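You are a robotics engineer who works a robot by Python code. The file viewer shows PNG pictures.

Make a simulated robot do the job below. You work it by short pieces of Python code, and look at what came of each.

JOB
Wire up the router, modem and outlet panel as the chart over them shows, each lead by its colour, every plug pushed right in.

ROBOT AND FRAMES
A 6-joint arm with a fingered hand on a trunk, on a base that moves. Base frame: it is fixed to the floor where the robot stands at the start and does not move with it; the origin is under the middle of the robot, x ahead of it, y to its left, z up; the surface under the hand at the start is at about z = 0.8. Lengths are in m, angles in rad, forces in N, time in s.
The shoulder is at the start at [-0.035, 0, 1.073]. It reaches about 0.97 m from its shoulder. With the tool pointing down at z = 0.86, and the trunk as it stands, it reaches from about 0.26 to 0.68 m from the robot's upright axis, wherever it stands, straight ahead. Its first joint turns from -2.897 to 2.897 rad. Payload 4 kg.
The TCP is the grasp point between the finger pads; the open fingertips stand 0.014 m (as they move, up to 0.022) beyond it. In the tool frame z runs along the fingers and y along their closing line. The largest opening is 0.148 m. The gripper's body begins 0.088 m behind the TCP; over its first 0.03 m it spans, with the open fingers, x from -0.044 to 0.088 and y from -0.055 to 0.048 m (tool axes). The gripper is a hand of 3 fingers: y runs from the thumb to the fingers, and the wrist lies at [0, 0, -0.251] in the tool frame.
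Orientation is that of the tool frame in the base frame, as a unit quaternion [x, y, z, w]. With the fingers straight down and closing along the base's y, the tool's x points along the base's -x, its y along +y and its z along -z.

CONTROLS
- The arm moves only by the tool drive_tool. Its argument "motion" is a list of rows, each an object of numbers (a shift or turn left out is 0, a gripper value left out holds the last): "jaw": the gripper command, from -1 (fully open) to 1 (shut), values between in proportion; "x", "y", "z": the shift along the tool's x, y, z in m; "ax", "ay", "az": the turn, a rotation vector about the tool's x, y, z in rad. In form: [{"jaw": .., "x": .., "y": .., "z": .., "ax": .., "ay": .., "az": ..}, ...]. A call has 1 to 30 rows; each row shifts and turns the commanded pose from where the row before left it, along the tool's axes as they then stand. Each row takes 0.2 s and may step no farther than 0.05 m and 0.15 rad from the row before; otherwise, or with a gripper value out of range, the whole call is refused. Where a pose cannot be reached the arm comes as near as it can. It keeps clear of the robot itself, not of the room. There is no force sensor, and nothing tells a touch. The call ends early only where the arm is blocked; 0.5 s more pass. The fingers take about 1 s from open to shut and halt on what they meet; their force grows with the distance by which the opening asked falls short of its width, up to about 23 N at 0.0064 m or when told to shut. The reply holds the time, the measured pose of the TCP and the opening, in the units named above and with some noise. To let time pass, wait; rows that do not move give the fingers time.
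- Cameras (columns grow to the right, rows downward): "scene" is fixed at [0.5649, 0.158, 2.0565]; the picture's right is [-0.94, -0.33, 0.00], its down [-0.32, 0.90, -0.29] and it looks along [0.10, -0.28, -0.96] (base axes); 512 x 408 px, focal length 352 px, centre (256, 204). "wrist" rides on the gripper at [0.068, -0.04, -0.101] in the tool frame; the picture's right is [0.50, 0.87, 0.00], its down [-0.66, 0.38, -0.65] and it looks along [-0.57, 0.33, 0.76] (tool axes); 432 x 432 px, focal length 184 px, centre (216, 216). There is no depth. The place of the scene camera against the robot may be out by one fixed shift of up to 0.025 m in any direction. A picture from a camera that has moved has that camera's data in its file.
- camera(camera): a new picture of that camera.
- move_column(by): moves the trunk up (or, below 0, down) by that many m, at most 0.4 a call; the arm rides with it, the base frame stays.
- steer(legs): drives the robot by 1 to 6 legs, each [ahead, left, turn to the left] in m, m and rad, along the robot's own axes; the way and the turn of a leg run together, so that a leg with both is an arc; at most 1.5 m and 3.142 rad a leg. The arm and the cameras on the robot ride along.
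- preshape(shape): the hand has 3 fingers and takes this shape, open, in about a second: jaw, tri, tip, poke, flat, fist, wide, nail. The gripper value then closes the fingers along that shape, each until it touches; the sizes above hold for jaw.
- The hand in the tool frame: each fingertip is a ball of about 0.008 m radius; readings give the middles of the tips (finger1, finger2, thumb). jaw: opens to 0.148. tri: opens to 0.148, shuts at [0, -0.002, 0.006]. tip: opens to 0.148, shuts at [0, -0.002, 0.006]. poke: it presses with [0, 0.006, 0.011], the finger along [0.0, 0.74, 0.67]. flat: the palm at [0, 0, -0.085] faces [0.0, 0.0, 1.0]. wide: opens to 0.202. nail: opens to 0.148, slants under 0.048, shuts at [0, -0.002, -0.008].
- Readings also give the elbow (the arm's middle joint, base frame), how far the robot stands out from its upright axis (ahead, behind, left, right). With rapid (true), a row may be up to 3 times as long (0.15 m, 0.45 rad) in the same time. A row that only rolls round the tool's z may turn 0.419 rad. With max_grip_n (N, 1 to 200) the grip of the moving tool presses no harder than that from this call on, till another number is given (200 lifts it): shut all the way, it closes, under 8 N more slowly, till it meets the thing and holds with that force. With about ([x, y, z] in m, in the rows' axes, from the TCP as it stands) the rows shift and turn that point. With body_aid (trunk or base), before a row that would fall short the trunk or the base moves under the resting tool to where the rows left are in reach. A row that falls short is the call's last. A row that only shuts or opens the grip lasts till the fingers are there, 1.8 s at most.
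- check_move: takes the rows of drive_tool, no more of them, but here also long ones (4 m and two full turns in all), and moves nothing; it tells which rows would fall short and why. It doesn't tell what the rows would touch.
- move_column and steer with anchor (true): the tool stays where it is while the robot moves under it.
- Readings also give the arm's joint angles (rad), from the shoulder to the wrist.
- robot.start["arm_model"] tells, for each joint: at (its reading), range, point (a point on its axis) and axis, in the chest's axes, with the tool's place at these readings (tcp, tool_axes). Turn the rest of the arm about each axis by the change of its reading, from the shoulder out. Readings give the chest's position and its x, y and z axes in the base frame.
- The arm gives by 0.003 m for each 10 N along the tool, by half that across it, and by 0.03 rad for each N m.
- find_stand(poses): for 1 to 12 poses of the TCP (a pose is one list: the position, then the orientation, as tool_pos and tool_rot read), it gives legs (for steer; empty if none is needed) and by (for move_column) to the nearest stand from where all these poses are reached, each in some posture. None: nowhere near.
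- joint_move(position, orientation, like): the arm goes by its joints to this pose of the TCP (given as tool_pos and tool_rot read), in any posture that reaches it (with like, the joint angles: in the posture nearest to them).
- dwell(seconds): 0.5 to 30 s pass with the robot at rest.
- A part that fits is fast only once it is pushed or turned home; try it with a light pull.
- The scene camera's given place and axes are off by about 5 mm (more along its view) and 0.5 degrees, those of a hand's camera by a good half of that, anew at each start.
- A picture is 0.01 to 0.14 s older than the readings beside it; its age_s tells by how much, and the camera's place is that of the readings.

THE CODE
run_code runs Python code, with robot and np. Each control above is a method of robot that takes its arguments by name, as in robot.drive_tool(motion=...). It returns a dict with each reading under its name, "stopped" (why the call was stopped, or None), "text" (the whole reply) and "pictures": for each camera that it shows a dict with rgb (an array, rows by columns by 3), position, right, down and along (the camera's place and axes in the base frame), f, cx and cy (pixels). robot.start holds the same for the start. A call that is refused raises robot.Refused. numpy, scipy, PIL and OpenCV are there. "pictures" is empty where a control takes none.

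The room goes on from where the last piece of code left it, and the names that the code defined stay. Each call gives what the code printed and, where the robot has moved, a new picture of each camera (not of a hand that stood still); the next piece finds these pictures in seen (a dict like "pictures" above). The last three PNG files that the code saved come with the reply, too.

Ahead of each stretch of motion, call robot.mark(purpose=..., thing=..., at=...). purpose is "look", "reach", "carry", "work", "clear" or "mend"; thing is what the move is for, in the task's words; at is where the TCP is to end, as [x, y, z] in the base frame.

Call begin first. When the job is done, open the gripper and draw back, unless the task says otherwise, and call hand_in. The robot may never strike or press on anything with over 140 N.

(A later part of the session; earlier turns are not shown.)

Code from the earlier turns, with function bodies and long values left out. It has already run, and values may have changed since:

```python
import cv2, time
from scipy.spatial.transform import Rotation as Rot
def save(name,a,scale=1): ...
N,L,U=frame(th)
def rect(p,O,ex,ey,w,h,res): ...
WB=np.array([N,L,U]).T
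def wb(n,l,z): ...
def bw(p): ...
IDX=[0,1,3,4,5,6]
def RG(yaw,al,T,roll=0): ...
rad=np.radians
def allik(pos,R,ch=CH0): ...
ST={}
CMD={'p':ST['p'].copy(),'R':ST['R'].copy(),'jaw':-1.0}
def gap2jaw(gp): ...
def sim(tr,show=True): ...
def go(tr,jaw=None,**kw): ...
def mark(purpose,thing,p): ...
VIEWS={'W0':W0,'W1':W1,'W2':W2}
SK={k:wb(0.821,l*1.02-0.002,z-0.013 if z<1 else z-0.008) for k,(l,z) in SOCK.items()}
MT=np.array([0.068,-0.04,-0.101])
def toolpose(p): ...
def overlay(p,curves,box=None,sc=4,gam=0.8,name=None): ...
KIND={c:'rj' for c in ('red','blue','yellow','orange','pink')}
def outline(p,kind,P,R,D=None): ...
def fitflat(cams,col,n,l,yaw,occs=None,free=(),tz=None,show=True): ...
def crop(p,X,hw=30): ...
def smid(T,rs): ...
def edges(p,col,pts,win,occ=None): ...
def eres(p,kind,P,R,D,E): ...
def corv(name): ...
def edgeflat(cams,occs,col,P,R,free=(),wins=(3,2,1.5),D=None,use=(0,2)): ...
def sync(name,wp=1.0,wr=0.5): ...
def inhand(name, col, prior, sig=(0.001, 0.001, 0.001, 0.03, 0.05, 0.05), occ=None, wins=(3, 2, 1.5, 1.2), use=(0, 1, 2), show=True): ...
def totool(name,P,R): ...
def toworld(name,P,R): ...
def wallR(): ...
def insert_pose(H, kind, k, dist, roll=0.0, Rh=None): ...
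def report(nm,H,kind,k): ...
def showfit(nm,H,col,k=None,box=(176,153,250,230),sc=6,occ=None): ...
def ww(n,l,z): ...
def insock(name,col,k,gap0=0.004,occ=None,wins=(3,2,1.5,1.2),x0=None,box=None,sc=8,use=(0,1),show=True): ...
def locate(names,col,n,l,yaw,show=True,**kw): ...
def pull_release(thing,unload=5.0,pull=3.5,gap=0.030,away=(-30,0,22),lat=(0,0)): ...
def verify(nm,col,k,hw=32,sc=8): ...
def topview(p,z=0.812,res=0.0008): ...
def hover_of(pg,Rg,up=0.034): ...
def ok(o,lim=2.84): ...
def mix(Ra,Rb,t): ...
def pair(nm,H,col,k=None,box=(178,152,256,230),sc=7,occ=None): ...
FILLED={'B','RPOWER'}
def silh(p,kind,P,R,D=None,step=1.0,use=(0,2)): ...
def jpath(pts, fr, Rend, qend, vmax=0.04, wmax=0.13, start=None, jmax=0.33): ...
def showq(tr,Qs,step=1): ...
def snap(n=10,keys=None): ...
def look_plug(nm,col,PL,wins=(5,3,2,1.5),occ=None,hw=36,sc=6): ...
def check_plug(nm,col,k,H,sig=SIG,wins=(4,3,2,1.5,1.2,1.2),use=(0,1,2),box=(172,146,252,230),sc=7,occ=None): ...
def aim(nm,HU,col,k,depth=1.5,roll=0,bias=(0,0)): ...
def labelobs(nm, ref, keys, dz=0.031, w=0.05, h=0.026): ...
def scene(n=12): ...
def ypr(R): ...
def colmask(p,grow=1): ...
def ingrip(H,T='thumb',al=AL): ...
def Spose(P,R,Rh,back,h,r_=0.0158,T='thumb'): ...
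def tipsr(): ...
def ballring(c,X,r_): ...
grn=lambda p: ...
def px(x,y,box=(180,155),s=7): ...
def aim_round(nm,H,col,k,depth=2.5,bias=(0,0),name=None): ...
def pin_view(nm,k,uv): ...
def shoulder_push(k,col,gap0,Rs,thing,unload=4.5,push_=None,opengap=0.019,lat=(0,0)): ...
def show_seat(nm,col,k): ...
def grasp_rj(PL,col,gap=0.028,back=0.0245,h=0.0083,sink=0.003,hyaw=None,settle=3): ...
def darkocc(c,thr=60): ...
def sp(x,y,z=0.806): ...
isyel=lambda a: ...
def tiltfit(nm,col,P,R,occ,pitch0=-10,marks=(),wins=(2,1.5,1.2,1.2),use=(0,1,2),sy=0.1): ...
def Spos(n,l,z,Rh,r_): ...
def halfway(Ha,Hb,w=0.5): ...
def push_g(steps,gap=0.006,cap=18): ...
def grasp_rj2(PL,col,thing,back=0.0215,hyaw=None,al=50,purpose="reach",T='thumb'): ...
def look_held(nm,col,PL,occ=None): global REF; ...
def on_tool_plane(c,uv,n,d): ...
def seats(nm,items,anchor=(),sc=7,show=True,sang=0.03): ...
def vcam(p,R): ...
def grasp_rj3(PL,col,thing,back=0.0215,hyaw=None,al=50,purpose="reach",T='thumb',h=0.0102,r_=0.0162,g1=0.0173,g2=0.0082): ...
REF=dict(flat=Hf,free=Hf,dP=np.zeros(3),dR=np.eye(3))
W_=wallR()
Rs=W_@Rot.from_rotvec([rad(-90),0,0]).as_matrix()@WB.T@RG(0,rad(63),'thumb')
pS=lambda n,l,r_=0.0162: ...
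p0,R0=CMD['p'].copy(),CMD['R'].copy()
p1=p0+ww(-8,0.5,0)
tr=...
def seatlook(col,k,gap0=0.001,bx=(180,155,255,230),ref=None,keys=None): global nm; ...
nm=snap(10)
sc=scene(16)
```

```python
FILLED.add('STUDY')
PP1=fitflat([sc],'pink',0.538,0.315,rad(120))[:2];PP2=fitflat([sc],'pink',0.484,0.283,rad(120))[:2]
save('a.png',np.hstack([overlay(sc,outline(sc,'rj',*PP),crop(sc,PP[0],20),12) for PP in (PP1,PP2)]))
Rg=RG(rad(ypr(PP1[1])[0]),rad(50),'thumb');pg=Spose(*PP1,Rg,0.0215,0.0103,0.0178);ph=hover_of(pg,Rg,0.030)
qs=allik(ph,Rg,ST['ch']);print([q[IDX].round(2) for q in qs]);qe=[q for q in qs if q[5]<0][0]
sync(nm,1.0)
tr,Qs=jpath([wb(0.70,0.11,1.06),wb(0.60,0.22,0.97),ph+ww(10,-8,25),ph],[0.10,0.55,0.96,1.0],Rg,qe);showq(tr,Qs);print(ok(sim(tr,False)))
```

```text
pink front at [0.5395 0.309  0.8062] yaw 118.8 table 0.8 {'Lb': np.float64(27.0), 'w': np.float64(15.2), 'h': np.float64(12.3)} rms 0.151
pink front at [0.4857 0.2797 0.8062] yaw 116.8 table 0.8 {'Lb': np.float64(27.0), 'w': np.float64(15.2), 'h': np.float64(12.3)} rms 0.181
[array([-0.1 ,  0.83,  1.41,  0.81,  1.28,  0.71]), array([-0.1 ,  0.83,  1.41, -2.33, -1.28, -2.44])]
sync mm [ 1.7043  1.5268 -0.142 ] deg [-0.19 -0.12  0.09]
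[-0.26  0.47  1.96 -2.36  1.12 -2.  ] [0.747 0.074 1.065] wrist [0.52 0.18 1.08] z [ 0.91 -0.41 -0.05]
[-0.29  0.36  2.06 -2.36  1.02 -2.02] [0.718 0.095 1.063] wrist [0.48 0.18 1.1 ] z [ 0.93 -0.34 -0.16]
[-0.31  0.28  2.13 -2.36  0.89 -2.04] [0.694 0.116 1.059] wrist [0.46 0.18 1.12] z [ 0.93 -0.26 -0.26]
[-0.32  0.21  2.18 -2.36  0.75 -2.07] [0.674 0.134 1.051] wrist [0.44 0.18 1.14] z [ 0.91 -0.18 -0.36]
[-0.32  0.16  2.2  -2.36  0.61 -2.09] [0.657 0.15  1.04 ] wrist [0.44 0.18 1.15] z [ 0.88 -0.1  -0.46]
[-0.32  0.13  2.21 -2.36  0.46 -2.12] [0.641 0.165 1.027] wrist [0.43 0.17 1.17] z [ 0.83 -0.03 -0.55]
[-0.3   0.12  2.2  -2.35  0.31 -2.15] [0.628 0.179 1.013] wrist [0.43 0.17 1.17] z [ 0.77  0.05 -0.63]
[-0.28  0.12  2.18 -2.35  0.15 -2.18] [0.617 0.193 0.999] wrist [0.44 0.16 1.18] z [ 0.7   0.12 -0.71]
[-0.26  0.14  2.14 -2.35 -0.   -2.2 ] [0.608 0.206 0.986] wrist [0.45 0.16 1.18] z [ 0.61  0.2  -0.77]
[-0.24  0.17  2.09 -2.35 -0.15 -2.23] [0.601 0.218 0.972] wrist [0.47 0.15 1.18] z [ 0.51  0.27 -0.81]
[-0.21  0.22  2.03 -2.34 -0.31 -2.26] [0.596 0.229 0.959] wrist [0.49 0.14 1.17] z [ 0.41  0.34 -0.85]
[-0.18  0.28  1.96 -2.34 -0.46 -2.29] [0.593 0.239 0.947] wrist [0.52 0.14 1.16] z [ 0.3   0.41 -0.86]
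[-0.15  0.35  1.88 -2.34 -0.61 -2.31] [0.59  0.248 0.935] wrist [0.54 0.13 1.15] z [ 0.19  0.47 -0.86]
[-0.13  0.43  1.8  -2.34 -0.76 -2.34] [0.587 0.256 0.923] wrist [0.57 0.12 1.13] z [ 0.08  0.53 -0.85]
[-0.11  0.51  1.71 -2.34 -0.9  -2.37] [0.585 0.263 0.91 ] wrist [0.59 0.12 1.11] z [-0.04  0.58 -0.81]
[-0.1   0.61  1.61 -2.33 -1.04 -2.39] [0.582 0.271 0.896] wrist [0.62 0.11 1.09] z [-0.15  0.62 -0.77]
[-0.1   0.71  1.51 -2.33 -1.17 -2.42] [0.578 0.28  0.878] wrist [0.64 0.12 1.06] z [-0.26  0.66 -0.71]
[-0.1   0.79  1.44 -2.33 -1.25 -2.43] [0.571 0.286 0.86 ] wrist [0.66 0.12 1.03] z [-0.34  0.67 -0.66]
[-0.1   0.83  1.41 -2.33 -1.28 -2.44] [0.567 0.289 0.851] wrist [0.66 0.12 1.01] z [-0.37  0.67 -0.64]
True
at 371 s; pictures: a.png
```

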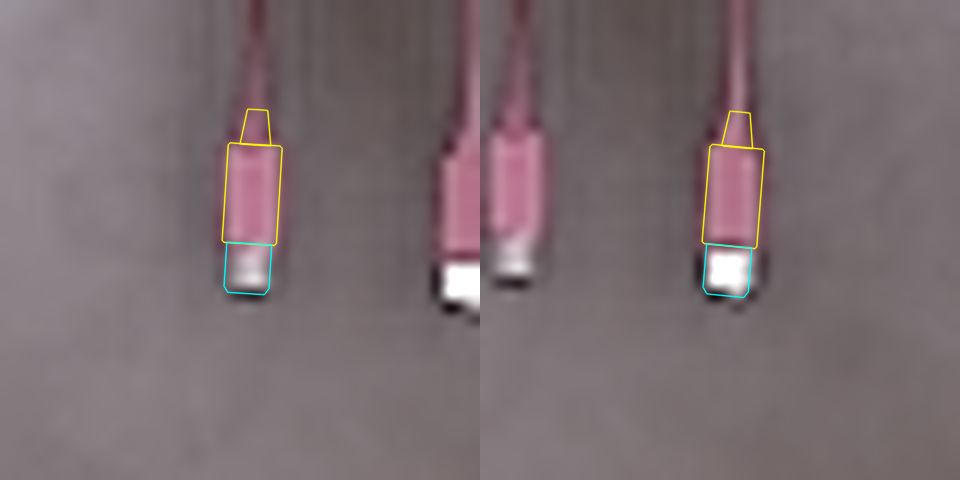

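```python
trP=tr
for k in ('HALL','PHONE','AERIAL','STREET','TV','LINE'):
  for al in (42,50,60):
    Rh=RG(0,rad(al),'thumb')
    p=SK[k]+ww(-35,0,3)-Rh@smid('thumb',0.0135);p2=p+ww(20,0,0)
    print(k,al,[q[IDX].round(2).tolist() for q in allik(p,Rh,ST['ch'])],len(allik(p2,Rh,ST['ch'])))
```

```text
HALL 42 [[-0.08, 0.35, 1.5, -0.17, 0.4, -2.93]] 1
HALL 50 [[-0.08, 0.31, 1.64, -0.47, 0.17, -2.63], [-0.08, 0.31, 1.64, 2.67, -0.17, 0.51]] 2
HALL 60 [[-0.09, 0.3, 1.79, 0.5, -0.18, 2.68], [-0.09, 0.3, 1.79, -2.64, 0.18, -0.46]] 2
PHONE 42 [[-0.41, 0.64, 1.44, -1.02, 0.38, -1.88], [-0.41, 0.64, 1.44, 2.12, -0.38, 1.26]] 2
PHONE 50 [[-0.42, 0.63, 1.55, -1.68, 0.37, -1.23], [-0.42, 0.63, 1.55, 1.46, -0.37, 1.91]] 2
PHONE 60 [[-0.44, 0.65, 1.66, -2.23, 0.53, -0.68], [-0.44, 0.65, 1.66, 0.91, -0.53, 2.47]] 2
AERIAL 42 [[-0.23, 0.38, 1.45, -0.42, 0.45, -2.62], [-0.23, 0.38, 1.45, 2.72, -0.45, 0.53]] 2
AERIAL 50 [[-0.24, 0.34, 1.6, -0.88, 0.27, -2.16], [-0.24, 0.34, 1.6, 2.26, -0.27, 0.98]] 2
AERIAL 60 [[-0.25, 0.33, 1.74, -2.08, 0.27, -0.96], [-0.25, 0.33, 1.74, 1.06, -0.27, 2.18]] 2
STREET 42 [[-0.36, 0.44, 1.36, -0.57, 0.54, -2.4], [-0.36, 0.44, 1.36, 2.57, -0.54, 0.74]] 2
STREET 50 [[-0.38, 0.4, 1.51, -0.99, 0.39, -1.99], [-0.38, 0.4, 1.51, 2.15, -0.39, 1.15]] 2
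STREET 60 [[-0.39, 0.38, 1.65, -1.79, 0.38, -1.19], [-0.39, 0.38, 1.65, 1.35, -0.38, 1.95]] 2
TV 42 [[-0.49, 0.71, 1.32, -0.98, 0.47, -1.89], [-0.49, 0.71, 1.32, 2.16, -0.47, 1.25]] 2
TV 50 [[-0.51, 0.69, 1.44, -1.51, 0.44, -1.36], [-0.51, 0.69, 1.44, 1.63, -0.44, 1.78]] 2
TV 60 [[-0.53, 0.7, 1.55, -2.04, 0.56, -0.83], [-0.53, 0.7, 1.55, 1.1, -0.56, 2.31]] 2
LINE 42 [[-0.57, 0.79, 1.16, -0.92, 0.57, -1.93], [-0.57, 0.79, 1.16, 2.22, -0.57, 1.22]] 2
LINE 50 [[-0.59, 0.77, 1.29, -1.35, 0.52, -1.49], [-0.59, 0.77, 1.29, 1.79, -0.52, 1.65]] 2
LINE 60 [[-0.61, 0.78, 1.41, -1.85, 0.6, -0.99], [-0.61, 0.78, 1.41, 1.29, -0.6, 2.15]] 2
at 371 s; pictures: none, as the robot has not moved
```

```python
mark("reach","pink lead's first plug",pg)
go(trP,jaw=gap2jaw(0.028),max_grip_n=200)
nm=snap(12,keys=[]);print(nm);PP1b=look_plug(nm,'pink',PP1,wins=(7,5,3,2,1.5),hw=40);sync(nm,1.0)
c=corv(nm);edgeflat([c],[colmask(c,2)],'pink',*PP1b,free=('Lb','w','h','Lt','tw'),use=(0,1,2));
```

```text
t 375.5 at [0.5675 0.2912 0.8523] err mm [0.4615 2.5871 1.454 ] rot err deg [ 0.1  -0.05  0.05] gap 0.0273 q [-0.103  0.829  1.41  -2.327 -1.279 -2.436]
W172 sockets []
W172
pink front [0.5385 0.3096 0.8062] yaw 118.6 table 0.8 {} rms px 0.24 [94]
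sync mm [ 1.0656  1.1767 -0.6527] deg [ 0.12 -0.01  0.02]
pink front [0.5389 0.3095 0.8064] yaw 118.3 table 0.8 {'Lb': 26.5, 'w': 15.3, 'h': 12.7, 'Lt': 11.3, 'tw': 12.6} rms px 0.25 [124]
at 375 s; pictures: scene, wrist, a.png
```

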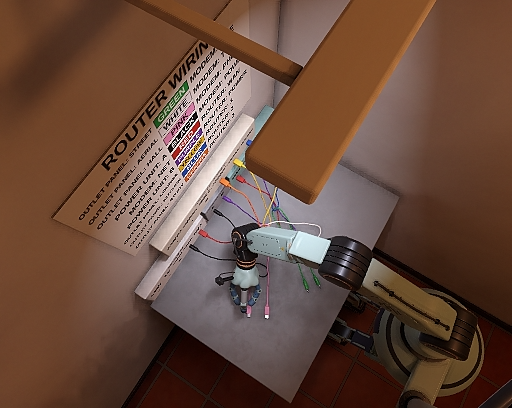

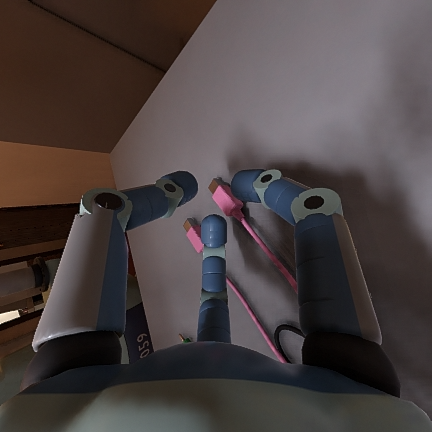

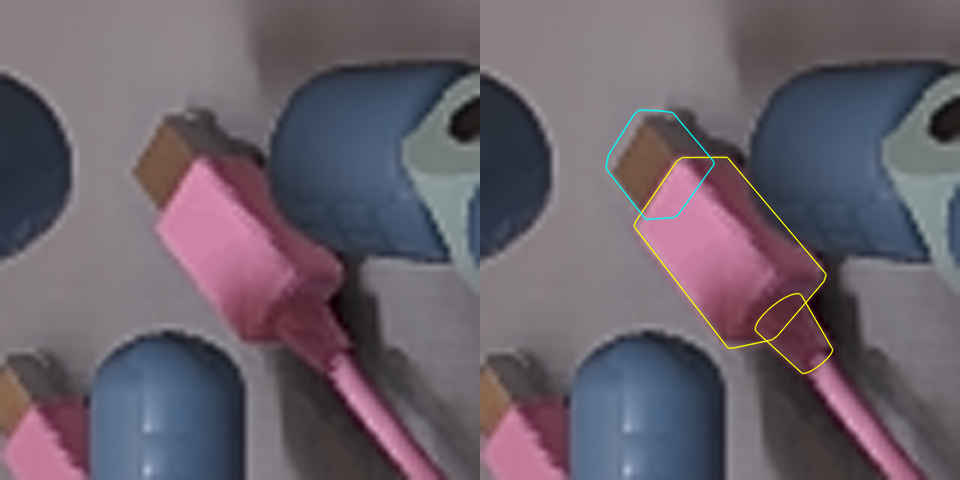

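```python
Ht=inhand(nm,'pink',totool(nm,*PP1b),sig=(0.004,0.004,0.003,0.1,0.2,0.1),occ=colmask(c,1),wins=(3,2,1.5,1.2,1.2))
P,R=toworld(nm,*Ht);print(bw(P),ypr(R))
c2=corv('W161');P2_,R2_=locate(['W161'],'pink',0.478,0.283,112,show=False)
c3=corv('W151')
save('a.png',np.hstack([showfit(nm,Ht,'pink',None,(195,165,255,225),10,colmask(c,1)),overlay(c2,outline(c2,'rj',P2_,R2_),crop(c2,P2_-R2_[:,0]*0.01,15),20)]))
save('b.png',np.hstack([overlay(c,[],(195,165,255,225),12,gam=0.7),overlay(c3,[],(190,160,250,220),12,gam=0.7)]))
```

```text
in hand: shift mm [-0.8  -1.76  2.85] roll,pitchdown,yaw deg [1.2 7.9 4.4] n 125 rms px 0.22
[0.5391 0.3088 0.8063] [123.1  -7.9   1.5]
pink front [0.4809 0.2925 0.8062] yaw 111.8 table 0.8 {} rms px 0.3 [72]
at 375 s; pictures: a.png, b.png
```

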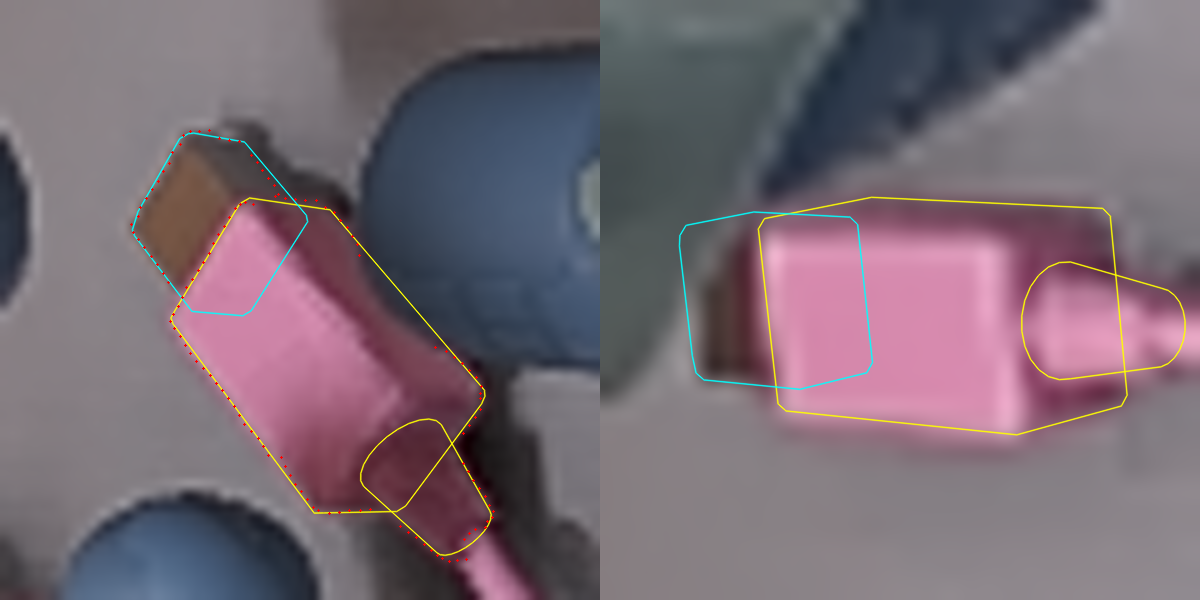

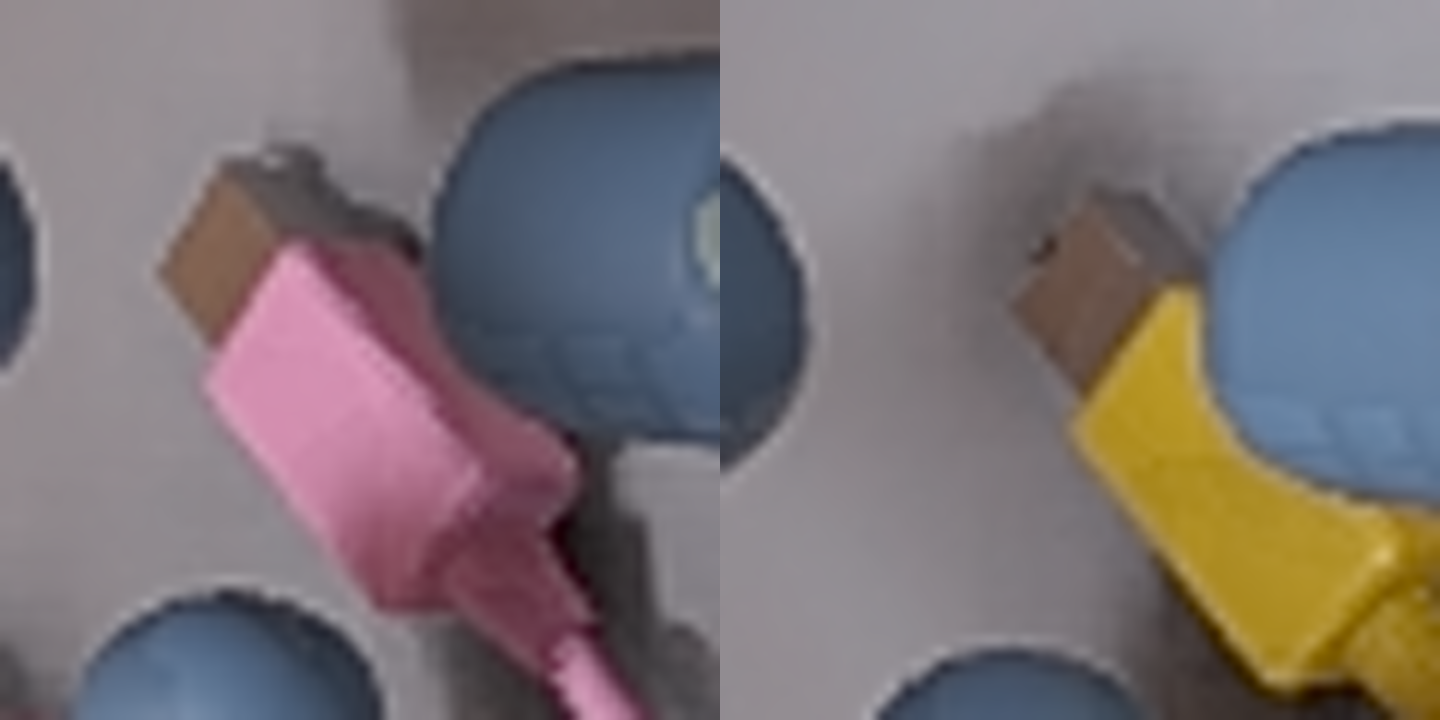

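```python
PP1=(P,R)
grasp_rj3(PP1,'pink',"pink lead's first plug",hyaw=122,al=46,h=0.0097,r_=0.0178,g1=0.0205,g2=0.0115)
def look_free(col,H0,sig=(0.003,0.003,0.003,0.08,0.12,0.08),occ=None):
    global nm,REF
    nm=snap(12,keys=[]);c=corv(nm);occ=colmask(c,1) if occ is None else occ
    Hf=inhand(nm,col,H0(nm) if callable(H0) else H0,sig=sig,occ=occ,wins=(4,3,2,1.5,1.2,1.2))
    P,R=toworld(nm,*Hf);print(nm,bw(P),ypr(R));ingrip(Hf);print((ST['tips']*1000).round(1).tolist())
    save('a.png',showfit(nm,Hf,col,None,(180,160,255,235),10,occ));REF=dict(flat=Hf,free=Hf,dP=np.zeros(3),dR=np.eye(3));return Hf
HP=look_free('pink',lambda n:totool(n,*PP1))
```

```text
t 377.8 at [0.5489 0.2906 0.8199] err mm [-1.6217 -1.9741 -0.2311] rot err deg [-0.19  0.23 -0.35] gap 0.0181 q [-0.134  0.84   1.459 -2.382 -1.192 -2.464]
gap 0.0181 r [14.8 13.7 11.7] z [5.6 4.8 1.7]
W173 sockets []
in hand: shift mm [ 0.78  0.55 -1.07] roll,pitchdown,yaw deg [-3.3  1.1 -1.1] n 55 rms px 0.25
W173 [0.5387 0.3092 0.8047] [122.1  -9.   -2. ]
plug vs hand: yaw,pitch up,roll [ 0.3 -4.8 -2.3]  S in plug frame mm [-24.2   0.5   1.1]  tips [[-21.6, -14.2, 4.8], [-22.5, 13.4, 5.7], [-16.1, 0.2, 19.8]]
[[14.5, 3.2, 5.6], [-13.1, 4.0, 4.8], [-0.5, -11.7, 1.7]]
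at 378 s; pictures: scene, wrist, a.png
```

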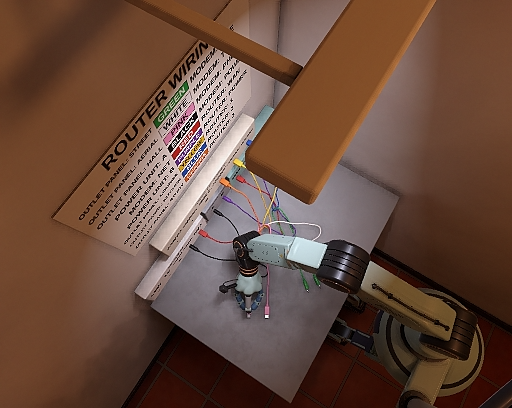

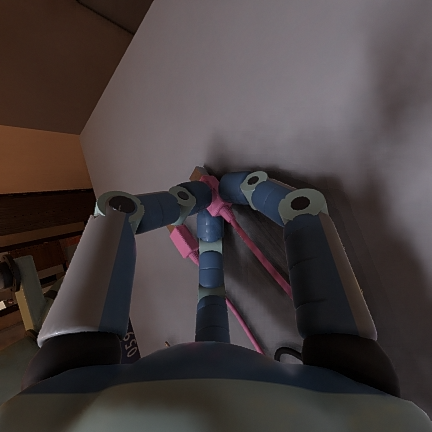

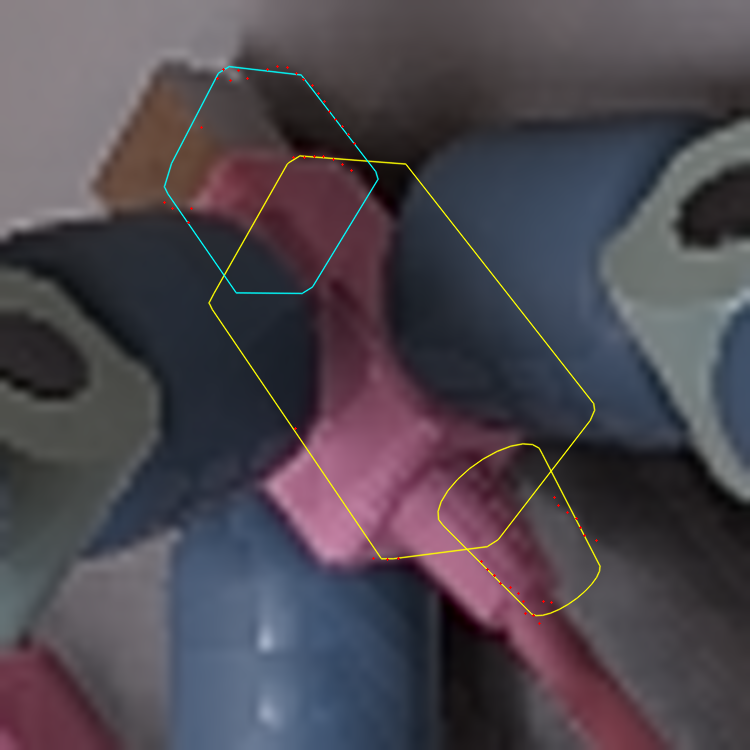

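```python
c=corv(nm);occ=colmask(c,1)
def multifit(nm,col,H0,occ,dzs=(0,0.002,0.004,0.006),dys=(0,),pits=(0,6),sig=(0.003,0.003,0.003,0.08,0.12,0.08),use=(0,1,2)):
    c=corv(nm);out=[]
    for dz in dzs:
      for dy in dys:
        for pit in pits:
            piv=np.array([-0.02,0,0]);R=H0[1]@Rot.from_rotvec([0,-rad(pit),0]).as_matrix();P=H0[0]+H0[1]@(piv+[0,dy,dz])-R@piv
            H=inhand(nm,col,(P,R),sig=sig,occ=occ,wins=(3,2,1.5,1.2),use=use,show=False)
            Pw,Rw=toworld(nm,*H);E=edges(c,col,silh(c,KIND[col],Pw,Rw,use=use),1.0,occ)
            r=eres(c,KIND[col],Pw,Rw,None,E);w=np.array([e[6] for e in E]);out.append((np.sum(w*np.exp(-0.5*(r/np.maximum(w,0.1)/1.5)**2)),H))
    out.sort(key=lambda x:-x[0]);print('scores',[round(o[0],1) for o in out]);return out[0][1]
HP=multifit(nm,'pink',totool(nm,*PP1),occ)
P,R=toworld(nm,*HP);print(nm,bw(P),ypr(R));ingrip(HP)
save('a.png',showfit(nm,HP,'pink',None,(180,160,255,235),10,occ))
```

```text
scores [np.float64(87.9), np.float64(87.8), np.float64(87.7), np.float64(87.6), np.float64(87.1), np.float64(58.8), np.float64(58.3), np.float64(33.4)]
W173 [0.5386 0.3096 0.8118] [124.7  -9.8   2.4]
plug vs hand: yaw,pitch up,roll [ 2.9 -5.7  1.9]  S in plug frame mm [-23.3   1.5  -6.3]  tips [[-21.4, -13.0, -1.6], [-21.1, 14.6, -2.6], [-15.5, 2.2, 12.4]]
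at 378 s; pictures: a.png
```

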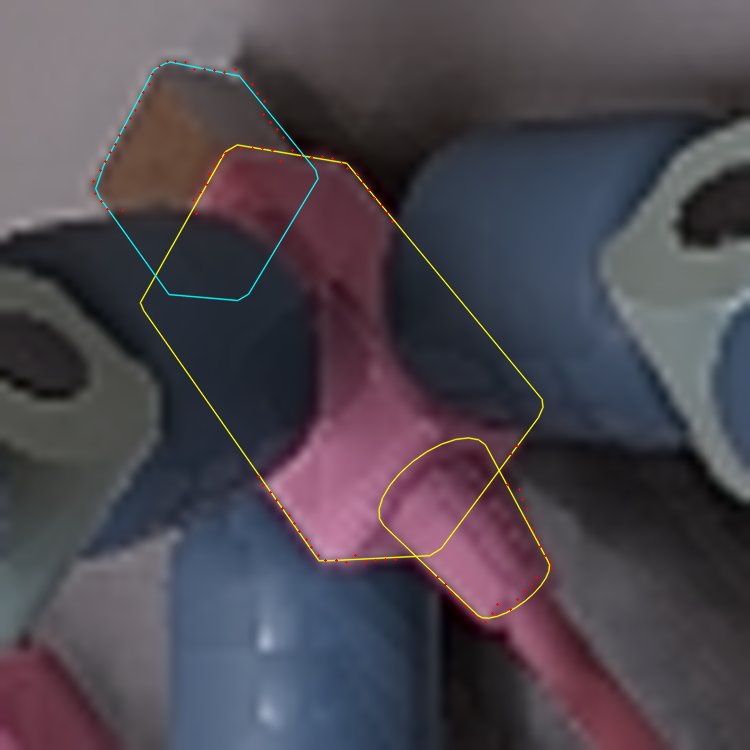

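```python
pe,Re=insert_pose(HP,'rj','HALL',0.017)
qs=allik(pe,Re,ST['ch']);print([q[IDX].round(2) for q in qs])
for d in (0.0,-0.014): print([q[IDX].round(2) for q in allik(*insert_pose(HP,'rj','HALL',d),ST['ch'])])
qe=[q for q in qs if q[5]>0][0]
sync(nm,1.0);p0=CMD['p']
pts=[p0+ww(2,-3,22),wb(0.565,0.265,0.90),wb(0.60,0.19,1.0),wb(0.67,0.125,1.06),pe+ww(-35,0,2),pe]
tr,Qs=jpath(pts,[0.0,0.15,0.55,0.88,0.99,1.0],Re,qe)
showq(tr,Qs);o=sim(tr,False);print(ok(o),len(tr))
for (p,R) in tr[::2]: print('plug dir',bw((R@HP[1])[:,0]).round(2),'cam',bw(p+R@MT).round(2))
```

```text
[array([-0.12,  0.27,  1.8 , -1.96,  0.18, -1.13]), array([-0.12,  0.27,  1.8 ,  1.19, -0.18,  2.01])]
[array([-0.12,  0.31,  1.73, -1.82,  0.16, -1.27]), array([-0.12,  0.31,  1.73,  1.32, -0.16,  1.87])]
[array([-0.11,  0.34,  1.68, -1.69,  0.16, -1.4 ]), array([-0.11,  0.34,  1.68,  1.45, -0.16,  1.74])]
sync mm [-0.4884 -2.4393 -0.5464] deg [-0.22  0.2  -0.32]
[-0.13  0.79  1.49 -2.38 -1.19 -2.47] [0.552 0.287 0.84 ] wrist [0.64 0.13 1.02] z [-0.36  0.61 -0.7 ]
[-0.11  0.69  1.57 -2.36 -1.13 -2.41] [0.557 0.279 0.868] wrist [0.63 0.12 1.05] z [-0.28  0.62 -0.73]
[-0.11  0.62  1.64 -2.34 -1.06 -2.34] [0.561 0.272 0.885] wrist [0.61 0.12 1.08] z [-0.2   0.62 -0.76]
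[-0.1   0.54  1.71 -2.32 -0.98 -2.26] [0.565 0.264 0.901] wrist [0.6  0.11 1.1 ] z [-0.12  0.61 -0.78]
[-0.09  0.47  1.77 -2.29 -0.91 -2.19] [0.57  0.255 0.918] wrist [0.58 0.1  1.12] z [-0.04  0.6  -0.8 ]
[-0.08  0.4   1.83 -2.27 -0.83 -2.12] [0.574 0.246 0.933] wrist [0.56 0.1  1.14] z [ 0.05  0.58 -0.81]
[-0.08  0.34  1.88 -2.25 -0.76 -2.04] [0.578 0.236 0.947] wrist [0.55 0.09 1.15] z [ 0.13  0.56 -0.82]
[-0.07  0.29  1.93 -2.22 -0.68 -1.97] [0.583 0.225 0.96 ] wrist [0.53 0.09 1.17] z [ 0.21  0.53 -0.82]
[-0.07  0.23  1.98 -2.2  -0.61 -1.9 ] [0.587 0.214 0.973] wrist [0.52 0.09 1.18] z [ 0.29  0.5  -0.82]
[-0.07  0.19  2.01 -2.18 -0.53 -1.82] [0.593 0.203 0.986] wrist [0.5  0.09 1.19] z [ 0.36  0.46 -0.81]
[-0.07  0.15  2.04 -2.15 -0.46 -1.75] [0.599 0.192 0.998] wrist [0.49 0.09 1.2 ] z [ 0.43  0.41 -0.8 ]
[-0.08  0.11  2.07 -2.13 -0.38 -1.67] [0.606 0.181 1.009] wrist [0.48 0.09 1.21] z [ 0.5   0.36 -0.79]
[-0.08  0.09  2.08 -2.1  -0.3  -1.59] [0.615 0.17  1.021] wrist [0.47 0.09 1.21] z [ 0.56  0.31 -0.77]
[-0.09  0.07  2.08 -2.08 -0.22 -1.52] [0.626 0.159 1.032] wrist [0.47 0.09 1.22] z [ 0.62  0.26 -0.74]
[-0.1   0.07  2.08 -2.06 -0.14 -1.44] [0.639 0.148 1.043] wrist [0.47 0.1  1.22] z [ 0.67  0.21 -0.72]
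[-0.11  0.07  2.06 -2.03 -0.06 -1.36] [0.653 0.136 1.052] wrist [0.47 0.1  1.22] z [ 0.71  0.15 -0.69]
[-0.11  0.09  2.04 -2.01  0.01 -1.29] [0.67  0.125 1.06 ] wrist [0.48 0.1  1.22] z [ 0.75  0.09 -0.66]
[-0.12  0.12  1.99 -1.98  0.09 -1.21] [0.692 0.113 1.066] wrist [0.5  0.11 1.22] z [ 0.78  0.02 -0.62]
[-0.12  0.19  1.91 -1.96  0.16 -1.14] [0.723 0.102 1.071] wrist [0.52 0.11 1.22] z [ 0.81 -0.03 -0.59]
[-0.12  0.25  1.83 -1.96  0.17 -1.13] [0.75  0.101 1.07 ] wrist [0.54 0.11 1.21] z [ 0.82 -0.05 -0.57]
[-0.12  0.27  1.8  -1.96  0.18 -1.13] [0.761 0.102 1.069] wrist [0.55 0.12 1.21] z [ 0.83 -0.05 -0.56]
True 21
plug dir [-0.55  0.81 -0.18] cam [0.63 0.28 0.94]
plug dir [-0.36  0.9  -0.26] cam [0.64 0.26 0.99]
plug dir [-0.13  0.94 -0.32] cam [0.64 0.23 1.02]
plug dir [ 0.1   0.93 -0.36] cam [0.64 0.2  1.06]
plug dir [ 0.34  0.87 -0.36] cam [0.63 0.17 1.09]
plug dir [ 0.55  0.76 -0.34] cam [0.63 0.14 1.11]
plug dir [ 0.73  0.62 -0.29] cam [0.62 0.11 1.13]
plug dir [ 0.87  0.44 -0.21] cam [0.62 0.08 1.15]
plug dir [ 0.96  0.24 -0.13] cam [0.63 0.06 1.16]
plug dir [ 1.    0.04 -0.03] cam [0.66 0.04 1.17]
plug dir [1.   0.01 0.  ] cam [0.7  0.04 1.16]
at 378 s; pictures: none, as the robot has not moved
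```

```python
mark("carry","pink lead's first plug to outlet HALL",pe)
go(tr,jaw=[None,gap2jaw(0.010)]+[None]*(len(tr)-2),max_grip_n=8);tipsr();print((ST['tips']*1000).round(1).tolist())
nm=snap(12);c=corv(nm);occ=colmask(c,1)
Hn=multifit(nm,'pink',HP,occ,dzs=(0,-0.002,-0.004),pits=(0,6));report(nm,Hn,'rj','HALL');ingrip(Hn)
save('a.png',pair(nm,Hn,'pink','HALL',(165,140,250,230),7,occ))
```

```text
t 382.5 at [0.7597 0.1054 1.0699] err mm [-1.169   3.0374  1.034 ] rot err deg [-0.02 -0.2   0.18] gap 0.0185 q [-0.126  0.272  1.799 -1.955  0.178 -1.127]
gap 0.0185 r [15.2 14.9 10.3] z [4.2 5.6 2.1]
[[14.7, 4.0, 4.2], [-14.3, 4.1, 5.6], [-0.3, -10.3, 2.1]]
W174 sockets ['HALL']
scores [np.float64(86.6), np.float64(86.0), np.float64(85.9), np.float64(85.9), np.float64(85.8), np.float64(64.1)]
W174 tip-socket mm (in,left,up) [-17.59   1.05   1.53] yaw,pitch up,roll deg [-1.   1.3 -0.7]
plug vs hand: yaw,pitch up,roll [ 1.7 -4.5  1.1]  S in plug frame mm [-24.3   0.9  -5.4]  tips [[-23.5, -13.8, -0.7], [-21.6, 15.2, -2.1], [-16.5, 1.3, 11.9]]
at 382 s; pictures: scene, wrist, a.png
```

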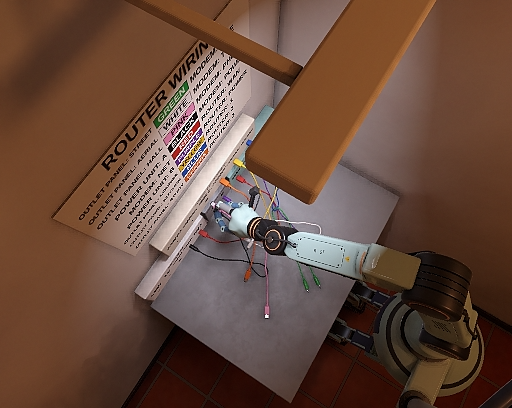

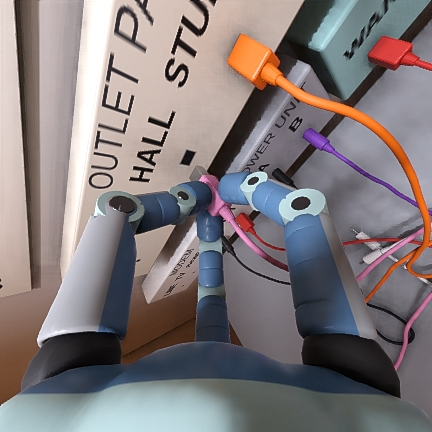

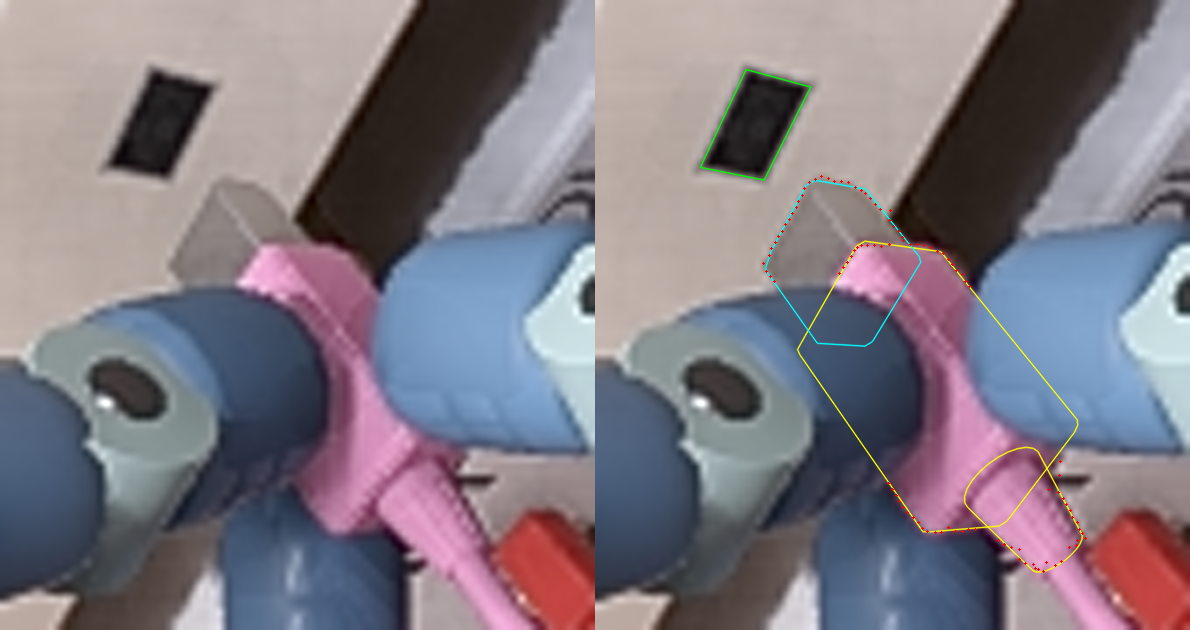

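```python
def centre(H,w=1.0):
    tp=np.array(ST['tips']);m=0.5*(tp[0]+tp[1]);y=(m-H[0])@H[1][:,1]
    d=H[0]-H[1][:,0]*0.008-MT;d/=np.linalg.norm(d);s=w*y/(d@H[1][:,1]);print('centre shift',(s*d@H[1]*1000).round(2));return H[0]+s*d,H[1]
HU=centre(Hn);report(nm,HU,'rj','HALL')
aim(nm,HU,'pink','HALL',depth=2)
nm=snap(10);print(labelobs(nm,'W174',['HALL']));Hn3,HU3=check_plug(nm,'pink','HALL',HU,box=(180,155,235,210),sc=11,wins=(2,1.5,1.2));tipsr()
```

```text
centre shift [ 0.86  0.71 -1.08]
W174 tip-socket mm (in,left,up) [-16.69   1.73   0.46] yaw,pitch up,roll deg [-1.   1.3 -0.7]
sync mm [-1.3941  1.0157  1.6179] deg [-0.02 -0.16  0.14]
t 383.6 at [0.7789 0.1022 1.0686] err mm [ 0.7021  1.1955 -2.3169] rot err deg [ 0.23 -0.31 -0.16] gap 0.0182 q [-0.101  0.312  1.717 -1.646  0.12  -1.449]
W175 sockets ['STREET', 'AERIAL']
1
in hand: shift mm [-0.42 -0.14  0.  ] roll,pitchdown,yaw deg [-0.5 -2.5 -1.2] n 110 rms px 0.26
W175 tip-socket mm (in,left,up) [ 1.35 -0.96  0.72] yaw,pitch up,roll deg [-1.2  2.6 -0.3]
gap 0.0182 r [14.8 13.5 11.2] z [5.1 5.8 2.4]
at 384 s; pictures: scene, wrist, a.png
```

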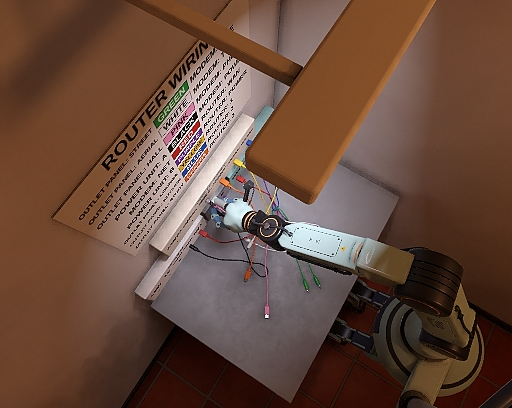

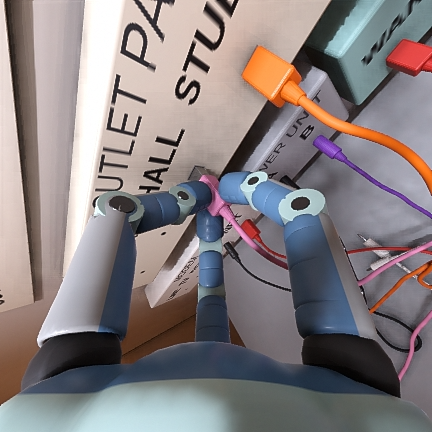

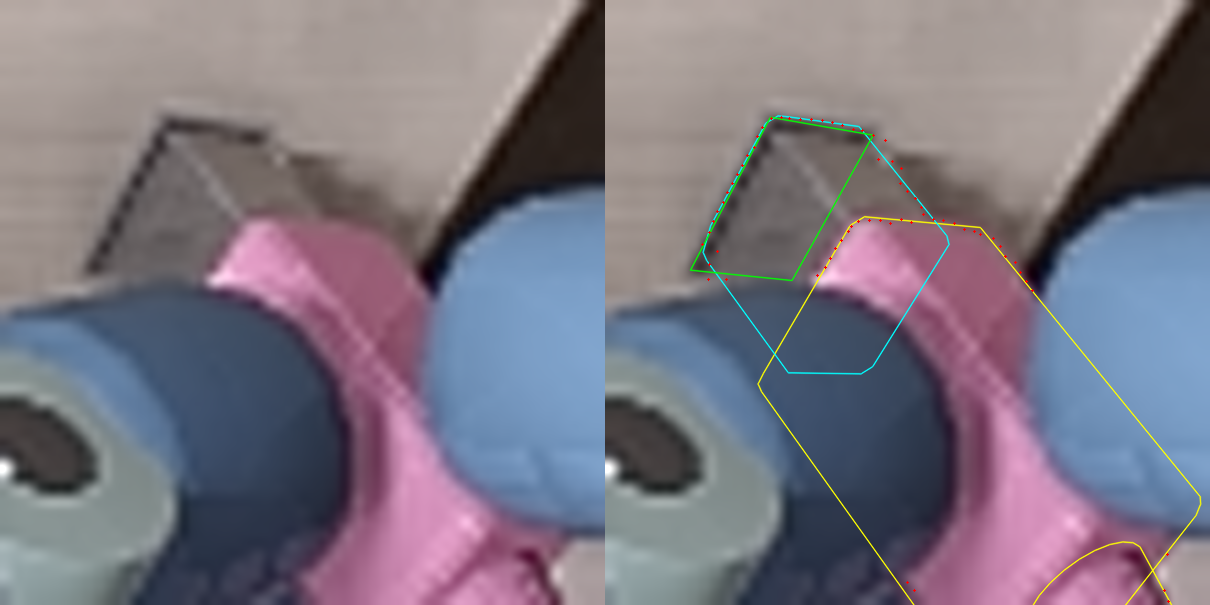

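```python
push_g([(0.5,0,0.2),(3,0,0.4),(8,0,0.5),(13,0,0.3),(18,0,0)],gap=0.007)
seatlook('pink','HALL')
x=seats(nm,[('pink','HALL'),('orange','STUDY')],show=False)
```

```text
t 385.1 at [0.7912 0.1031 1.0722] err mm [-5.0034  2.0181  1.2831] rot err deg [ 0.23 -0.31 -0.16] gap 0.0176 q [-0.099  0.347  1.656 -1.401  0.12  -1.695]
W176 sockets ['AERIAL']
gap 0.0176 r [13.9 13.6  6.4] z [3.2 4.3 0. ]
[array([-23.7, -12.8,   1. ]), array([-21.3,  13.5,   1. ]), array([-19.6,   0.1,  11.6])]
sync mm [-4.8101  0.0571  0.5376] deg [ 0.27 -0.2  -0.11]
W176 HALL gap mm 0.53 +- 0.37 yaw,pitch up [-0.6 -0.1] [1.1 1.6] off [-0.02  0.04] n 70 rms 0.23
cam [-0.26 -0.55  0.2  -0.5  -0.15  0.05]
HALL pink gap 0.63 +- 0.45 yaw,pitch [-0.4  0.2] n 42
STUDY orange gap 2.65 +- 0.41 yaw,pitch [-3.3 -5.5] n 163
at 385 s; pictures: scene, wrist, a.png
```

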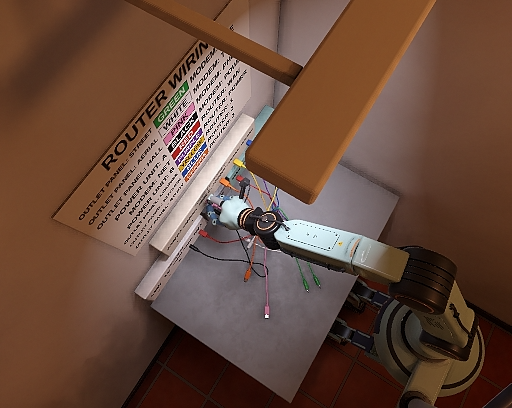

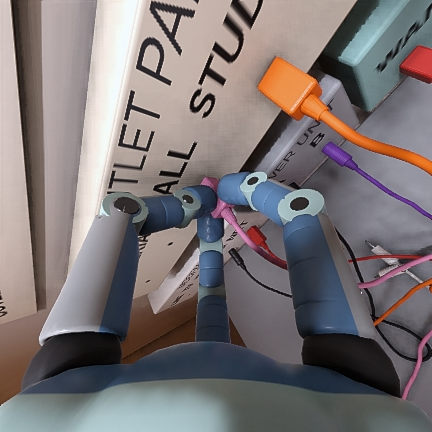

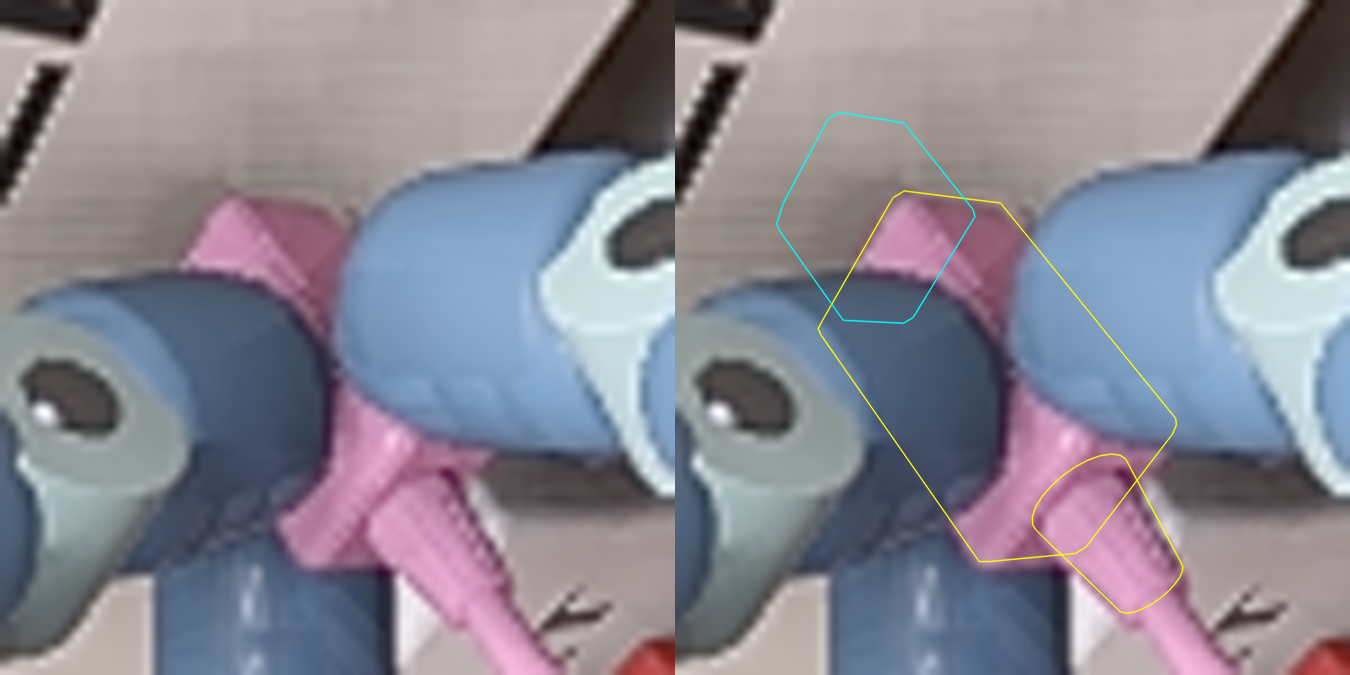

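```python
ims=[]
for v in ('W174','W175','W176'):
    x=seats(v,[('orange','STUDY')],show=False,sang=0.02)
    ims.append(verify(v,'orange','STUDY',hw=42,sc=5))
save('a.png',np.vstack(ims))
```

```text
cam [-0.04 -0.01 -0.12 -0.18 -0.05  1.2 ]
STUDY orange gap 1.78 +- 0.52 yaw,pitch [-2.3 -1.6] n 139
cam [-0.66 -0.85  0.19 -0.7  -0.53  0.4 ]
STUDY orange gap 2.38 +- 0.37 yaw,pitch [-3.1 -3.8] n 152
cam [-0.01 -0.14 -0.09 -0.51 -0.18 -0.31]
STUDY orange gap 1.99 +- 0.43 yaw,pitch [-2.1 -2.7] n 158
at 385 s; pictures: a.png
```

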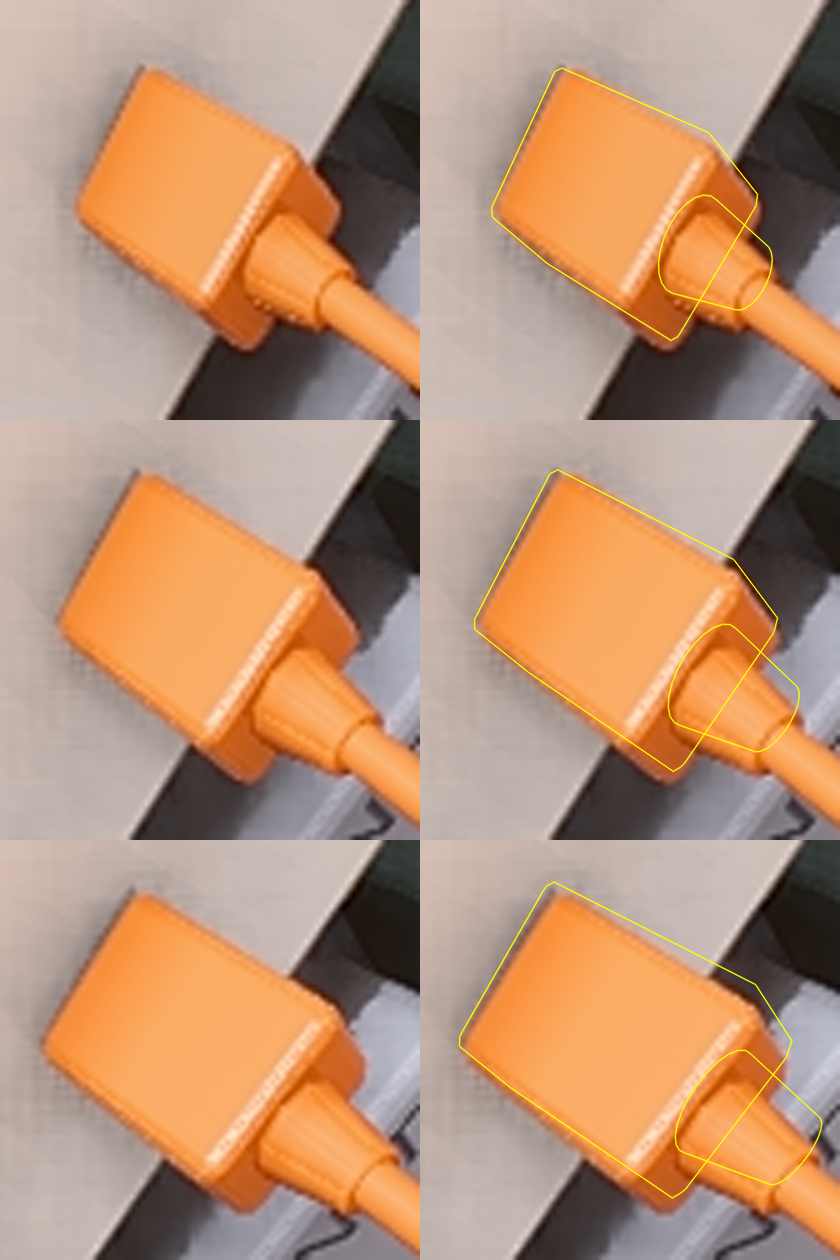

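```python
for v in VIEWS:
    try: c=corv(v)
    except Exception: continue
    if not v.startswith('W') or not v[1:].isdigit() or int(v[1:])<125: continue
    for k in ('KITCHEN','2','STUDY','LOUNGE'):
        d=(c['position']-SK[k])@wallR()
        if np.linalg.norm(d)<0.19 and abs(d[1])<0.045: print(v,k,(d*1000).round(0),end=' | ')
```

```text
W142 KITCHEN [-108.   10.  100.] | W143 KITCHEN [-108.   10.  100.] | W144 KITCHEN [-85.   6. 103.] | W145 LOUNGE [-111.  -29. -130.] | W146 KITCHEN [-101.   44. -152.] | W146 LOUNGE [-101.  -31. -152.] | W147 KITCHEN [-107.    2.   87.] | W148 KITCHEN [-85.  -3.  90.] | W149 KITCHEN [-72.  -1.  93.] | W150 KITCHEN [-104.    7.  113.] | W156 2 [-89. -13. 107.] | W157 2 [-64. -13. 113.] | W158 2 [-50. -12. 115.] | W159 2 [-85. -11. 135.] | W174 STUDY [-118.   17.   94.] | W175 STUDY [-97.  12.  94.] | W176 STUDY [-83.  12.  95.] |
at 385 s; pictures: none, as the robot has not moved
```

```python
def faceview(v,k,hw=0.014,res=0.00006,gam=1.0):
    c=corv(v);W_=wallR();im=rect(c,SK[k]+W_[:,1]*hw+U*0.014,-W_[:,1],-U,2*hw,0.024,res)
    im=np.clip(im,0,255).astype(np.uint8).copy()
    for l,z in ((0.0066,0.0047),(-0.0066,0.0047)): cv2.circle(im,(int((hw-l)/res),int((0.014-z)/res)),3,(0,255,0),-1)
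    return im
rows=[np.hstack([faceview(v,'KITCHEN') for v in ('W147','W148','W150')]),np.hstack([faceview(v,'STUDY') for v in ('W174','W175','W176')]),np.hstack([faceview(v,'2') for v in ('W156','W157','W158')])]
save('a.png',np.vstack(rows))
for v in ('W147','W148','W150'): x=seats(v,[('blue','KITCHEN')],show=False,sang=0.02)
```

```text
cam [ 0.14  0.18  0.04 -0.22 -0.32  0.65]
KITCHEN blue gap 2.32 +- 0.32 yaw,pitch [-0.  -2.4] n 160
cam [-0.03 -0.36  0.1  -0.18 -1.01  1.3 ]
KITCHEN blue gap 1.67 +- 0.39 yaw,pitch [ 0.1 -2.6] n 167
cam [-0.45 -1.26  0.55  0.81 -0.27  0.2 ]
KITCHEN blue gap 1.96 +- 0.43 yaw,pitch [-0.3 -2.6] n 146
at 385 s; pictures: a.png
```

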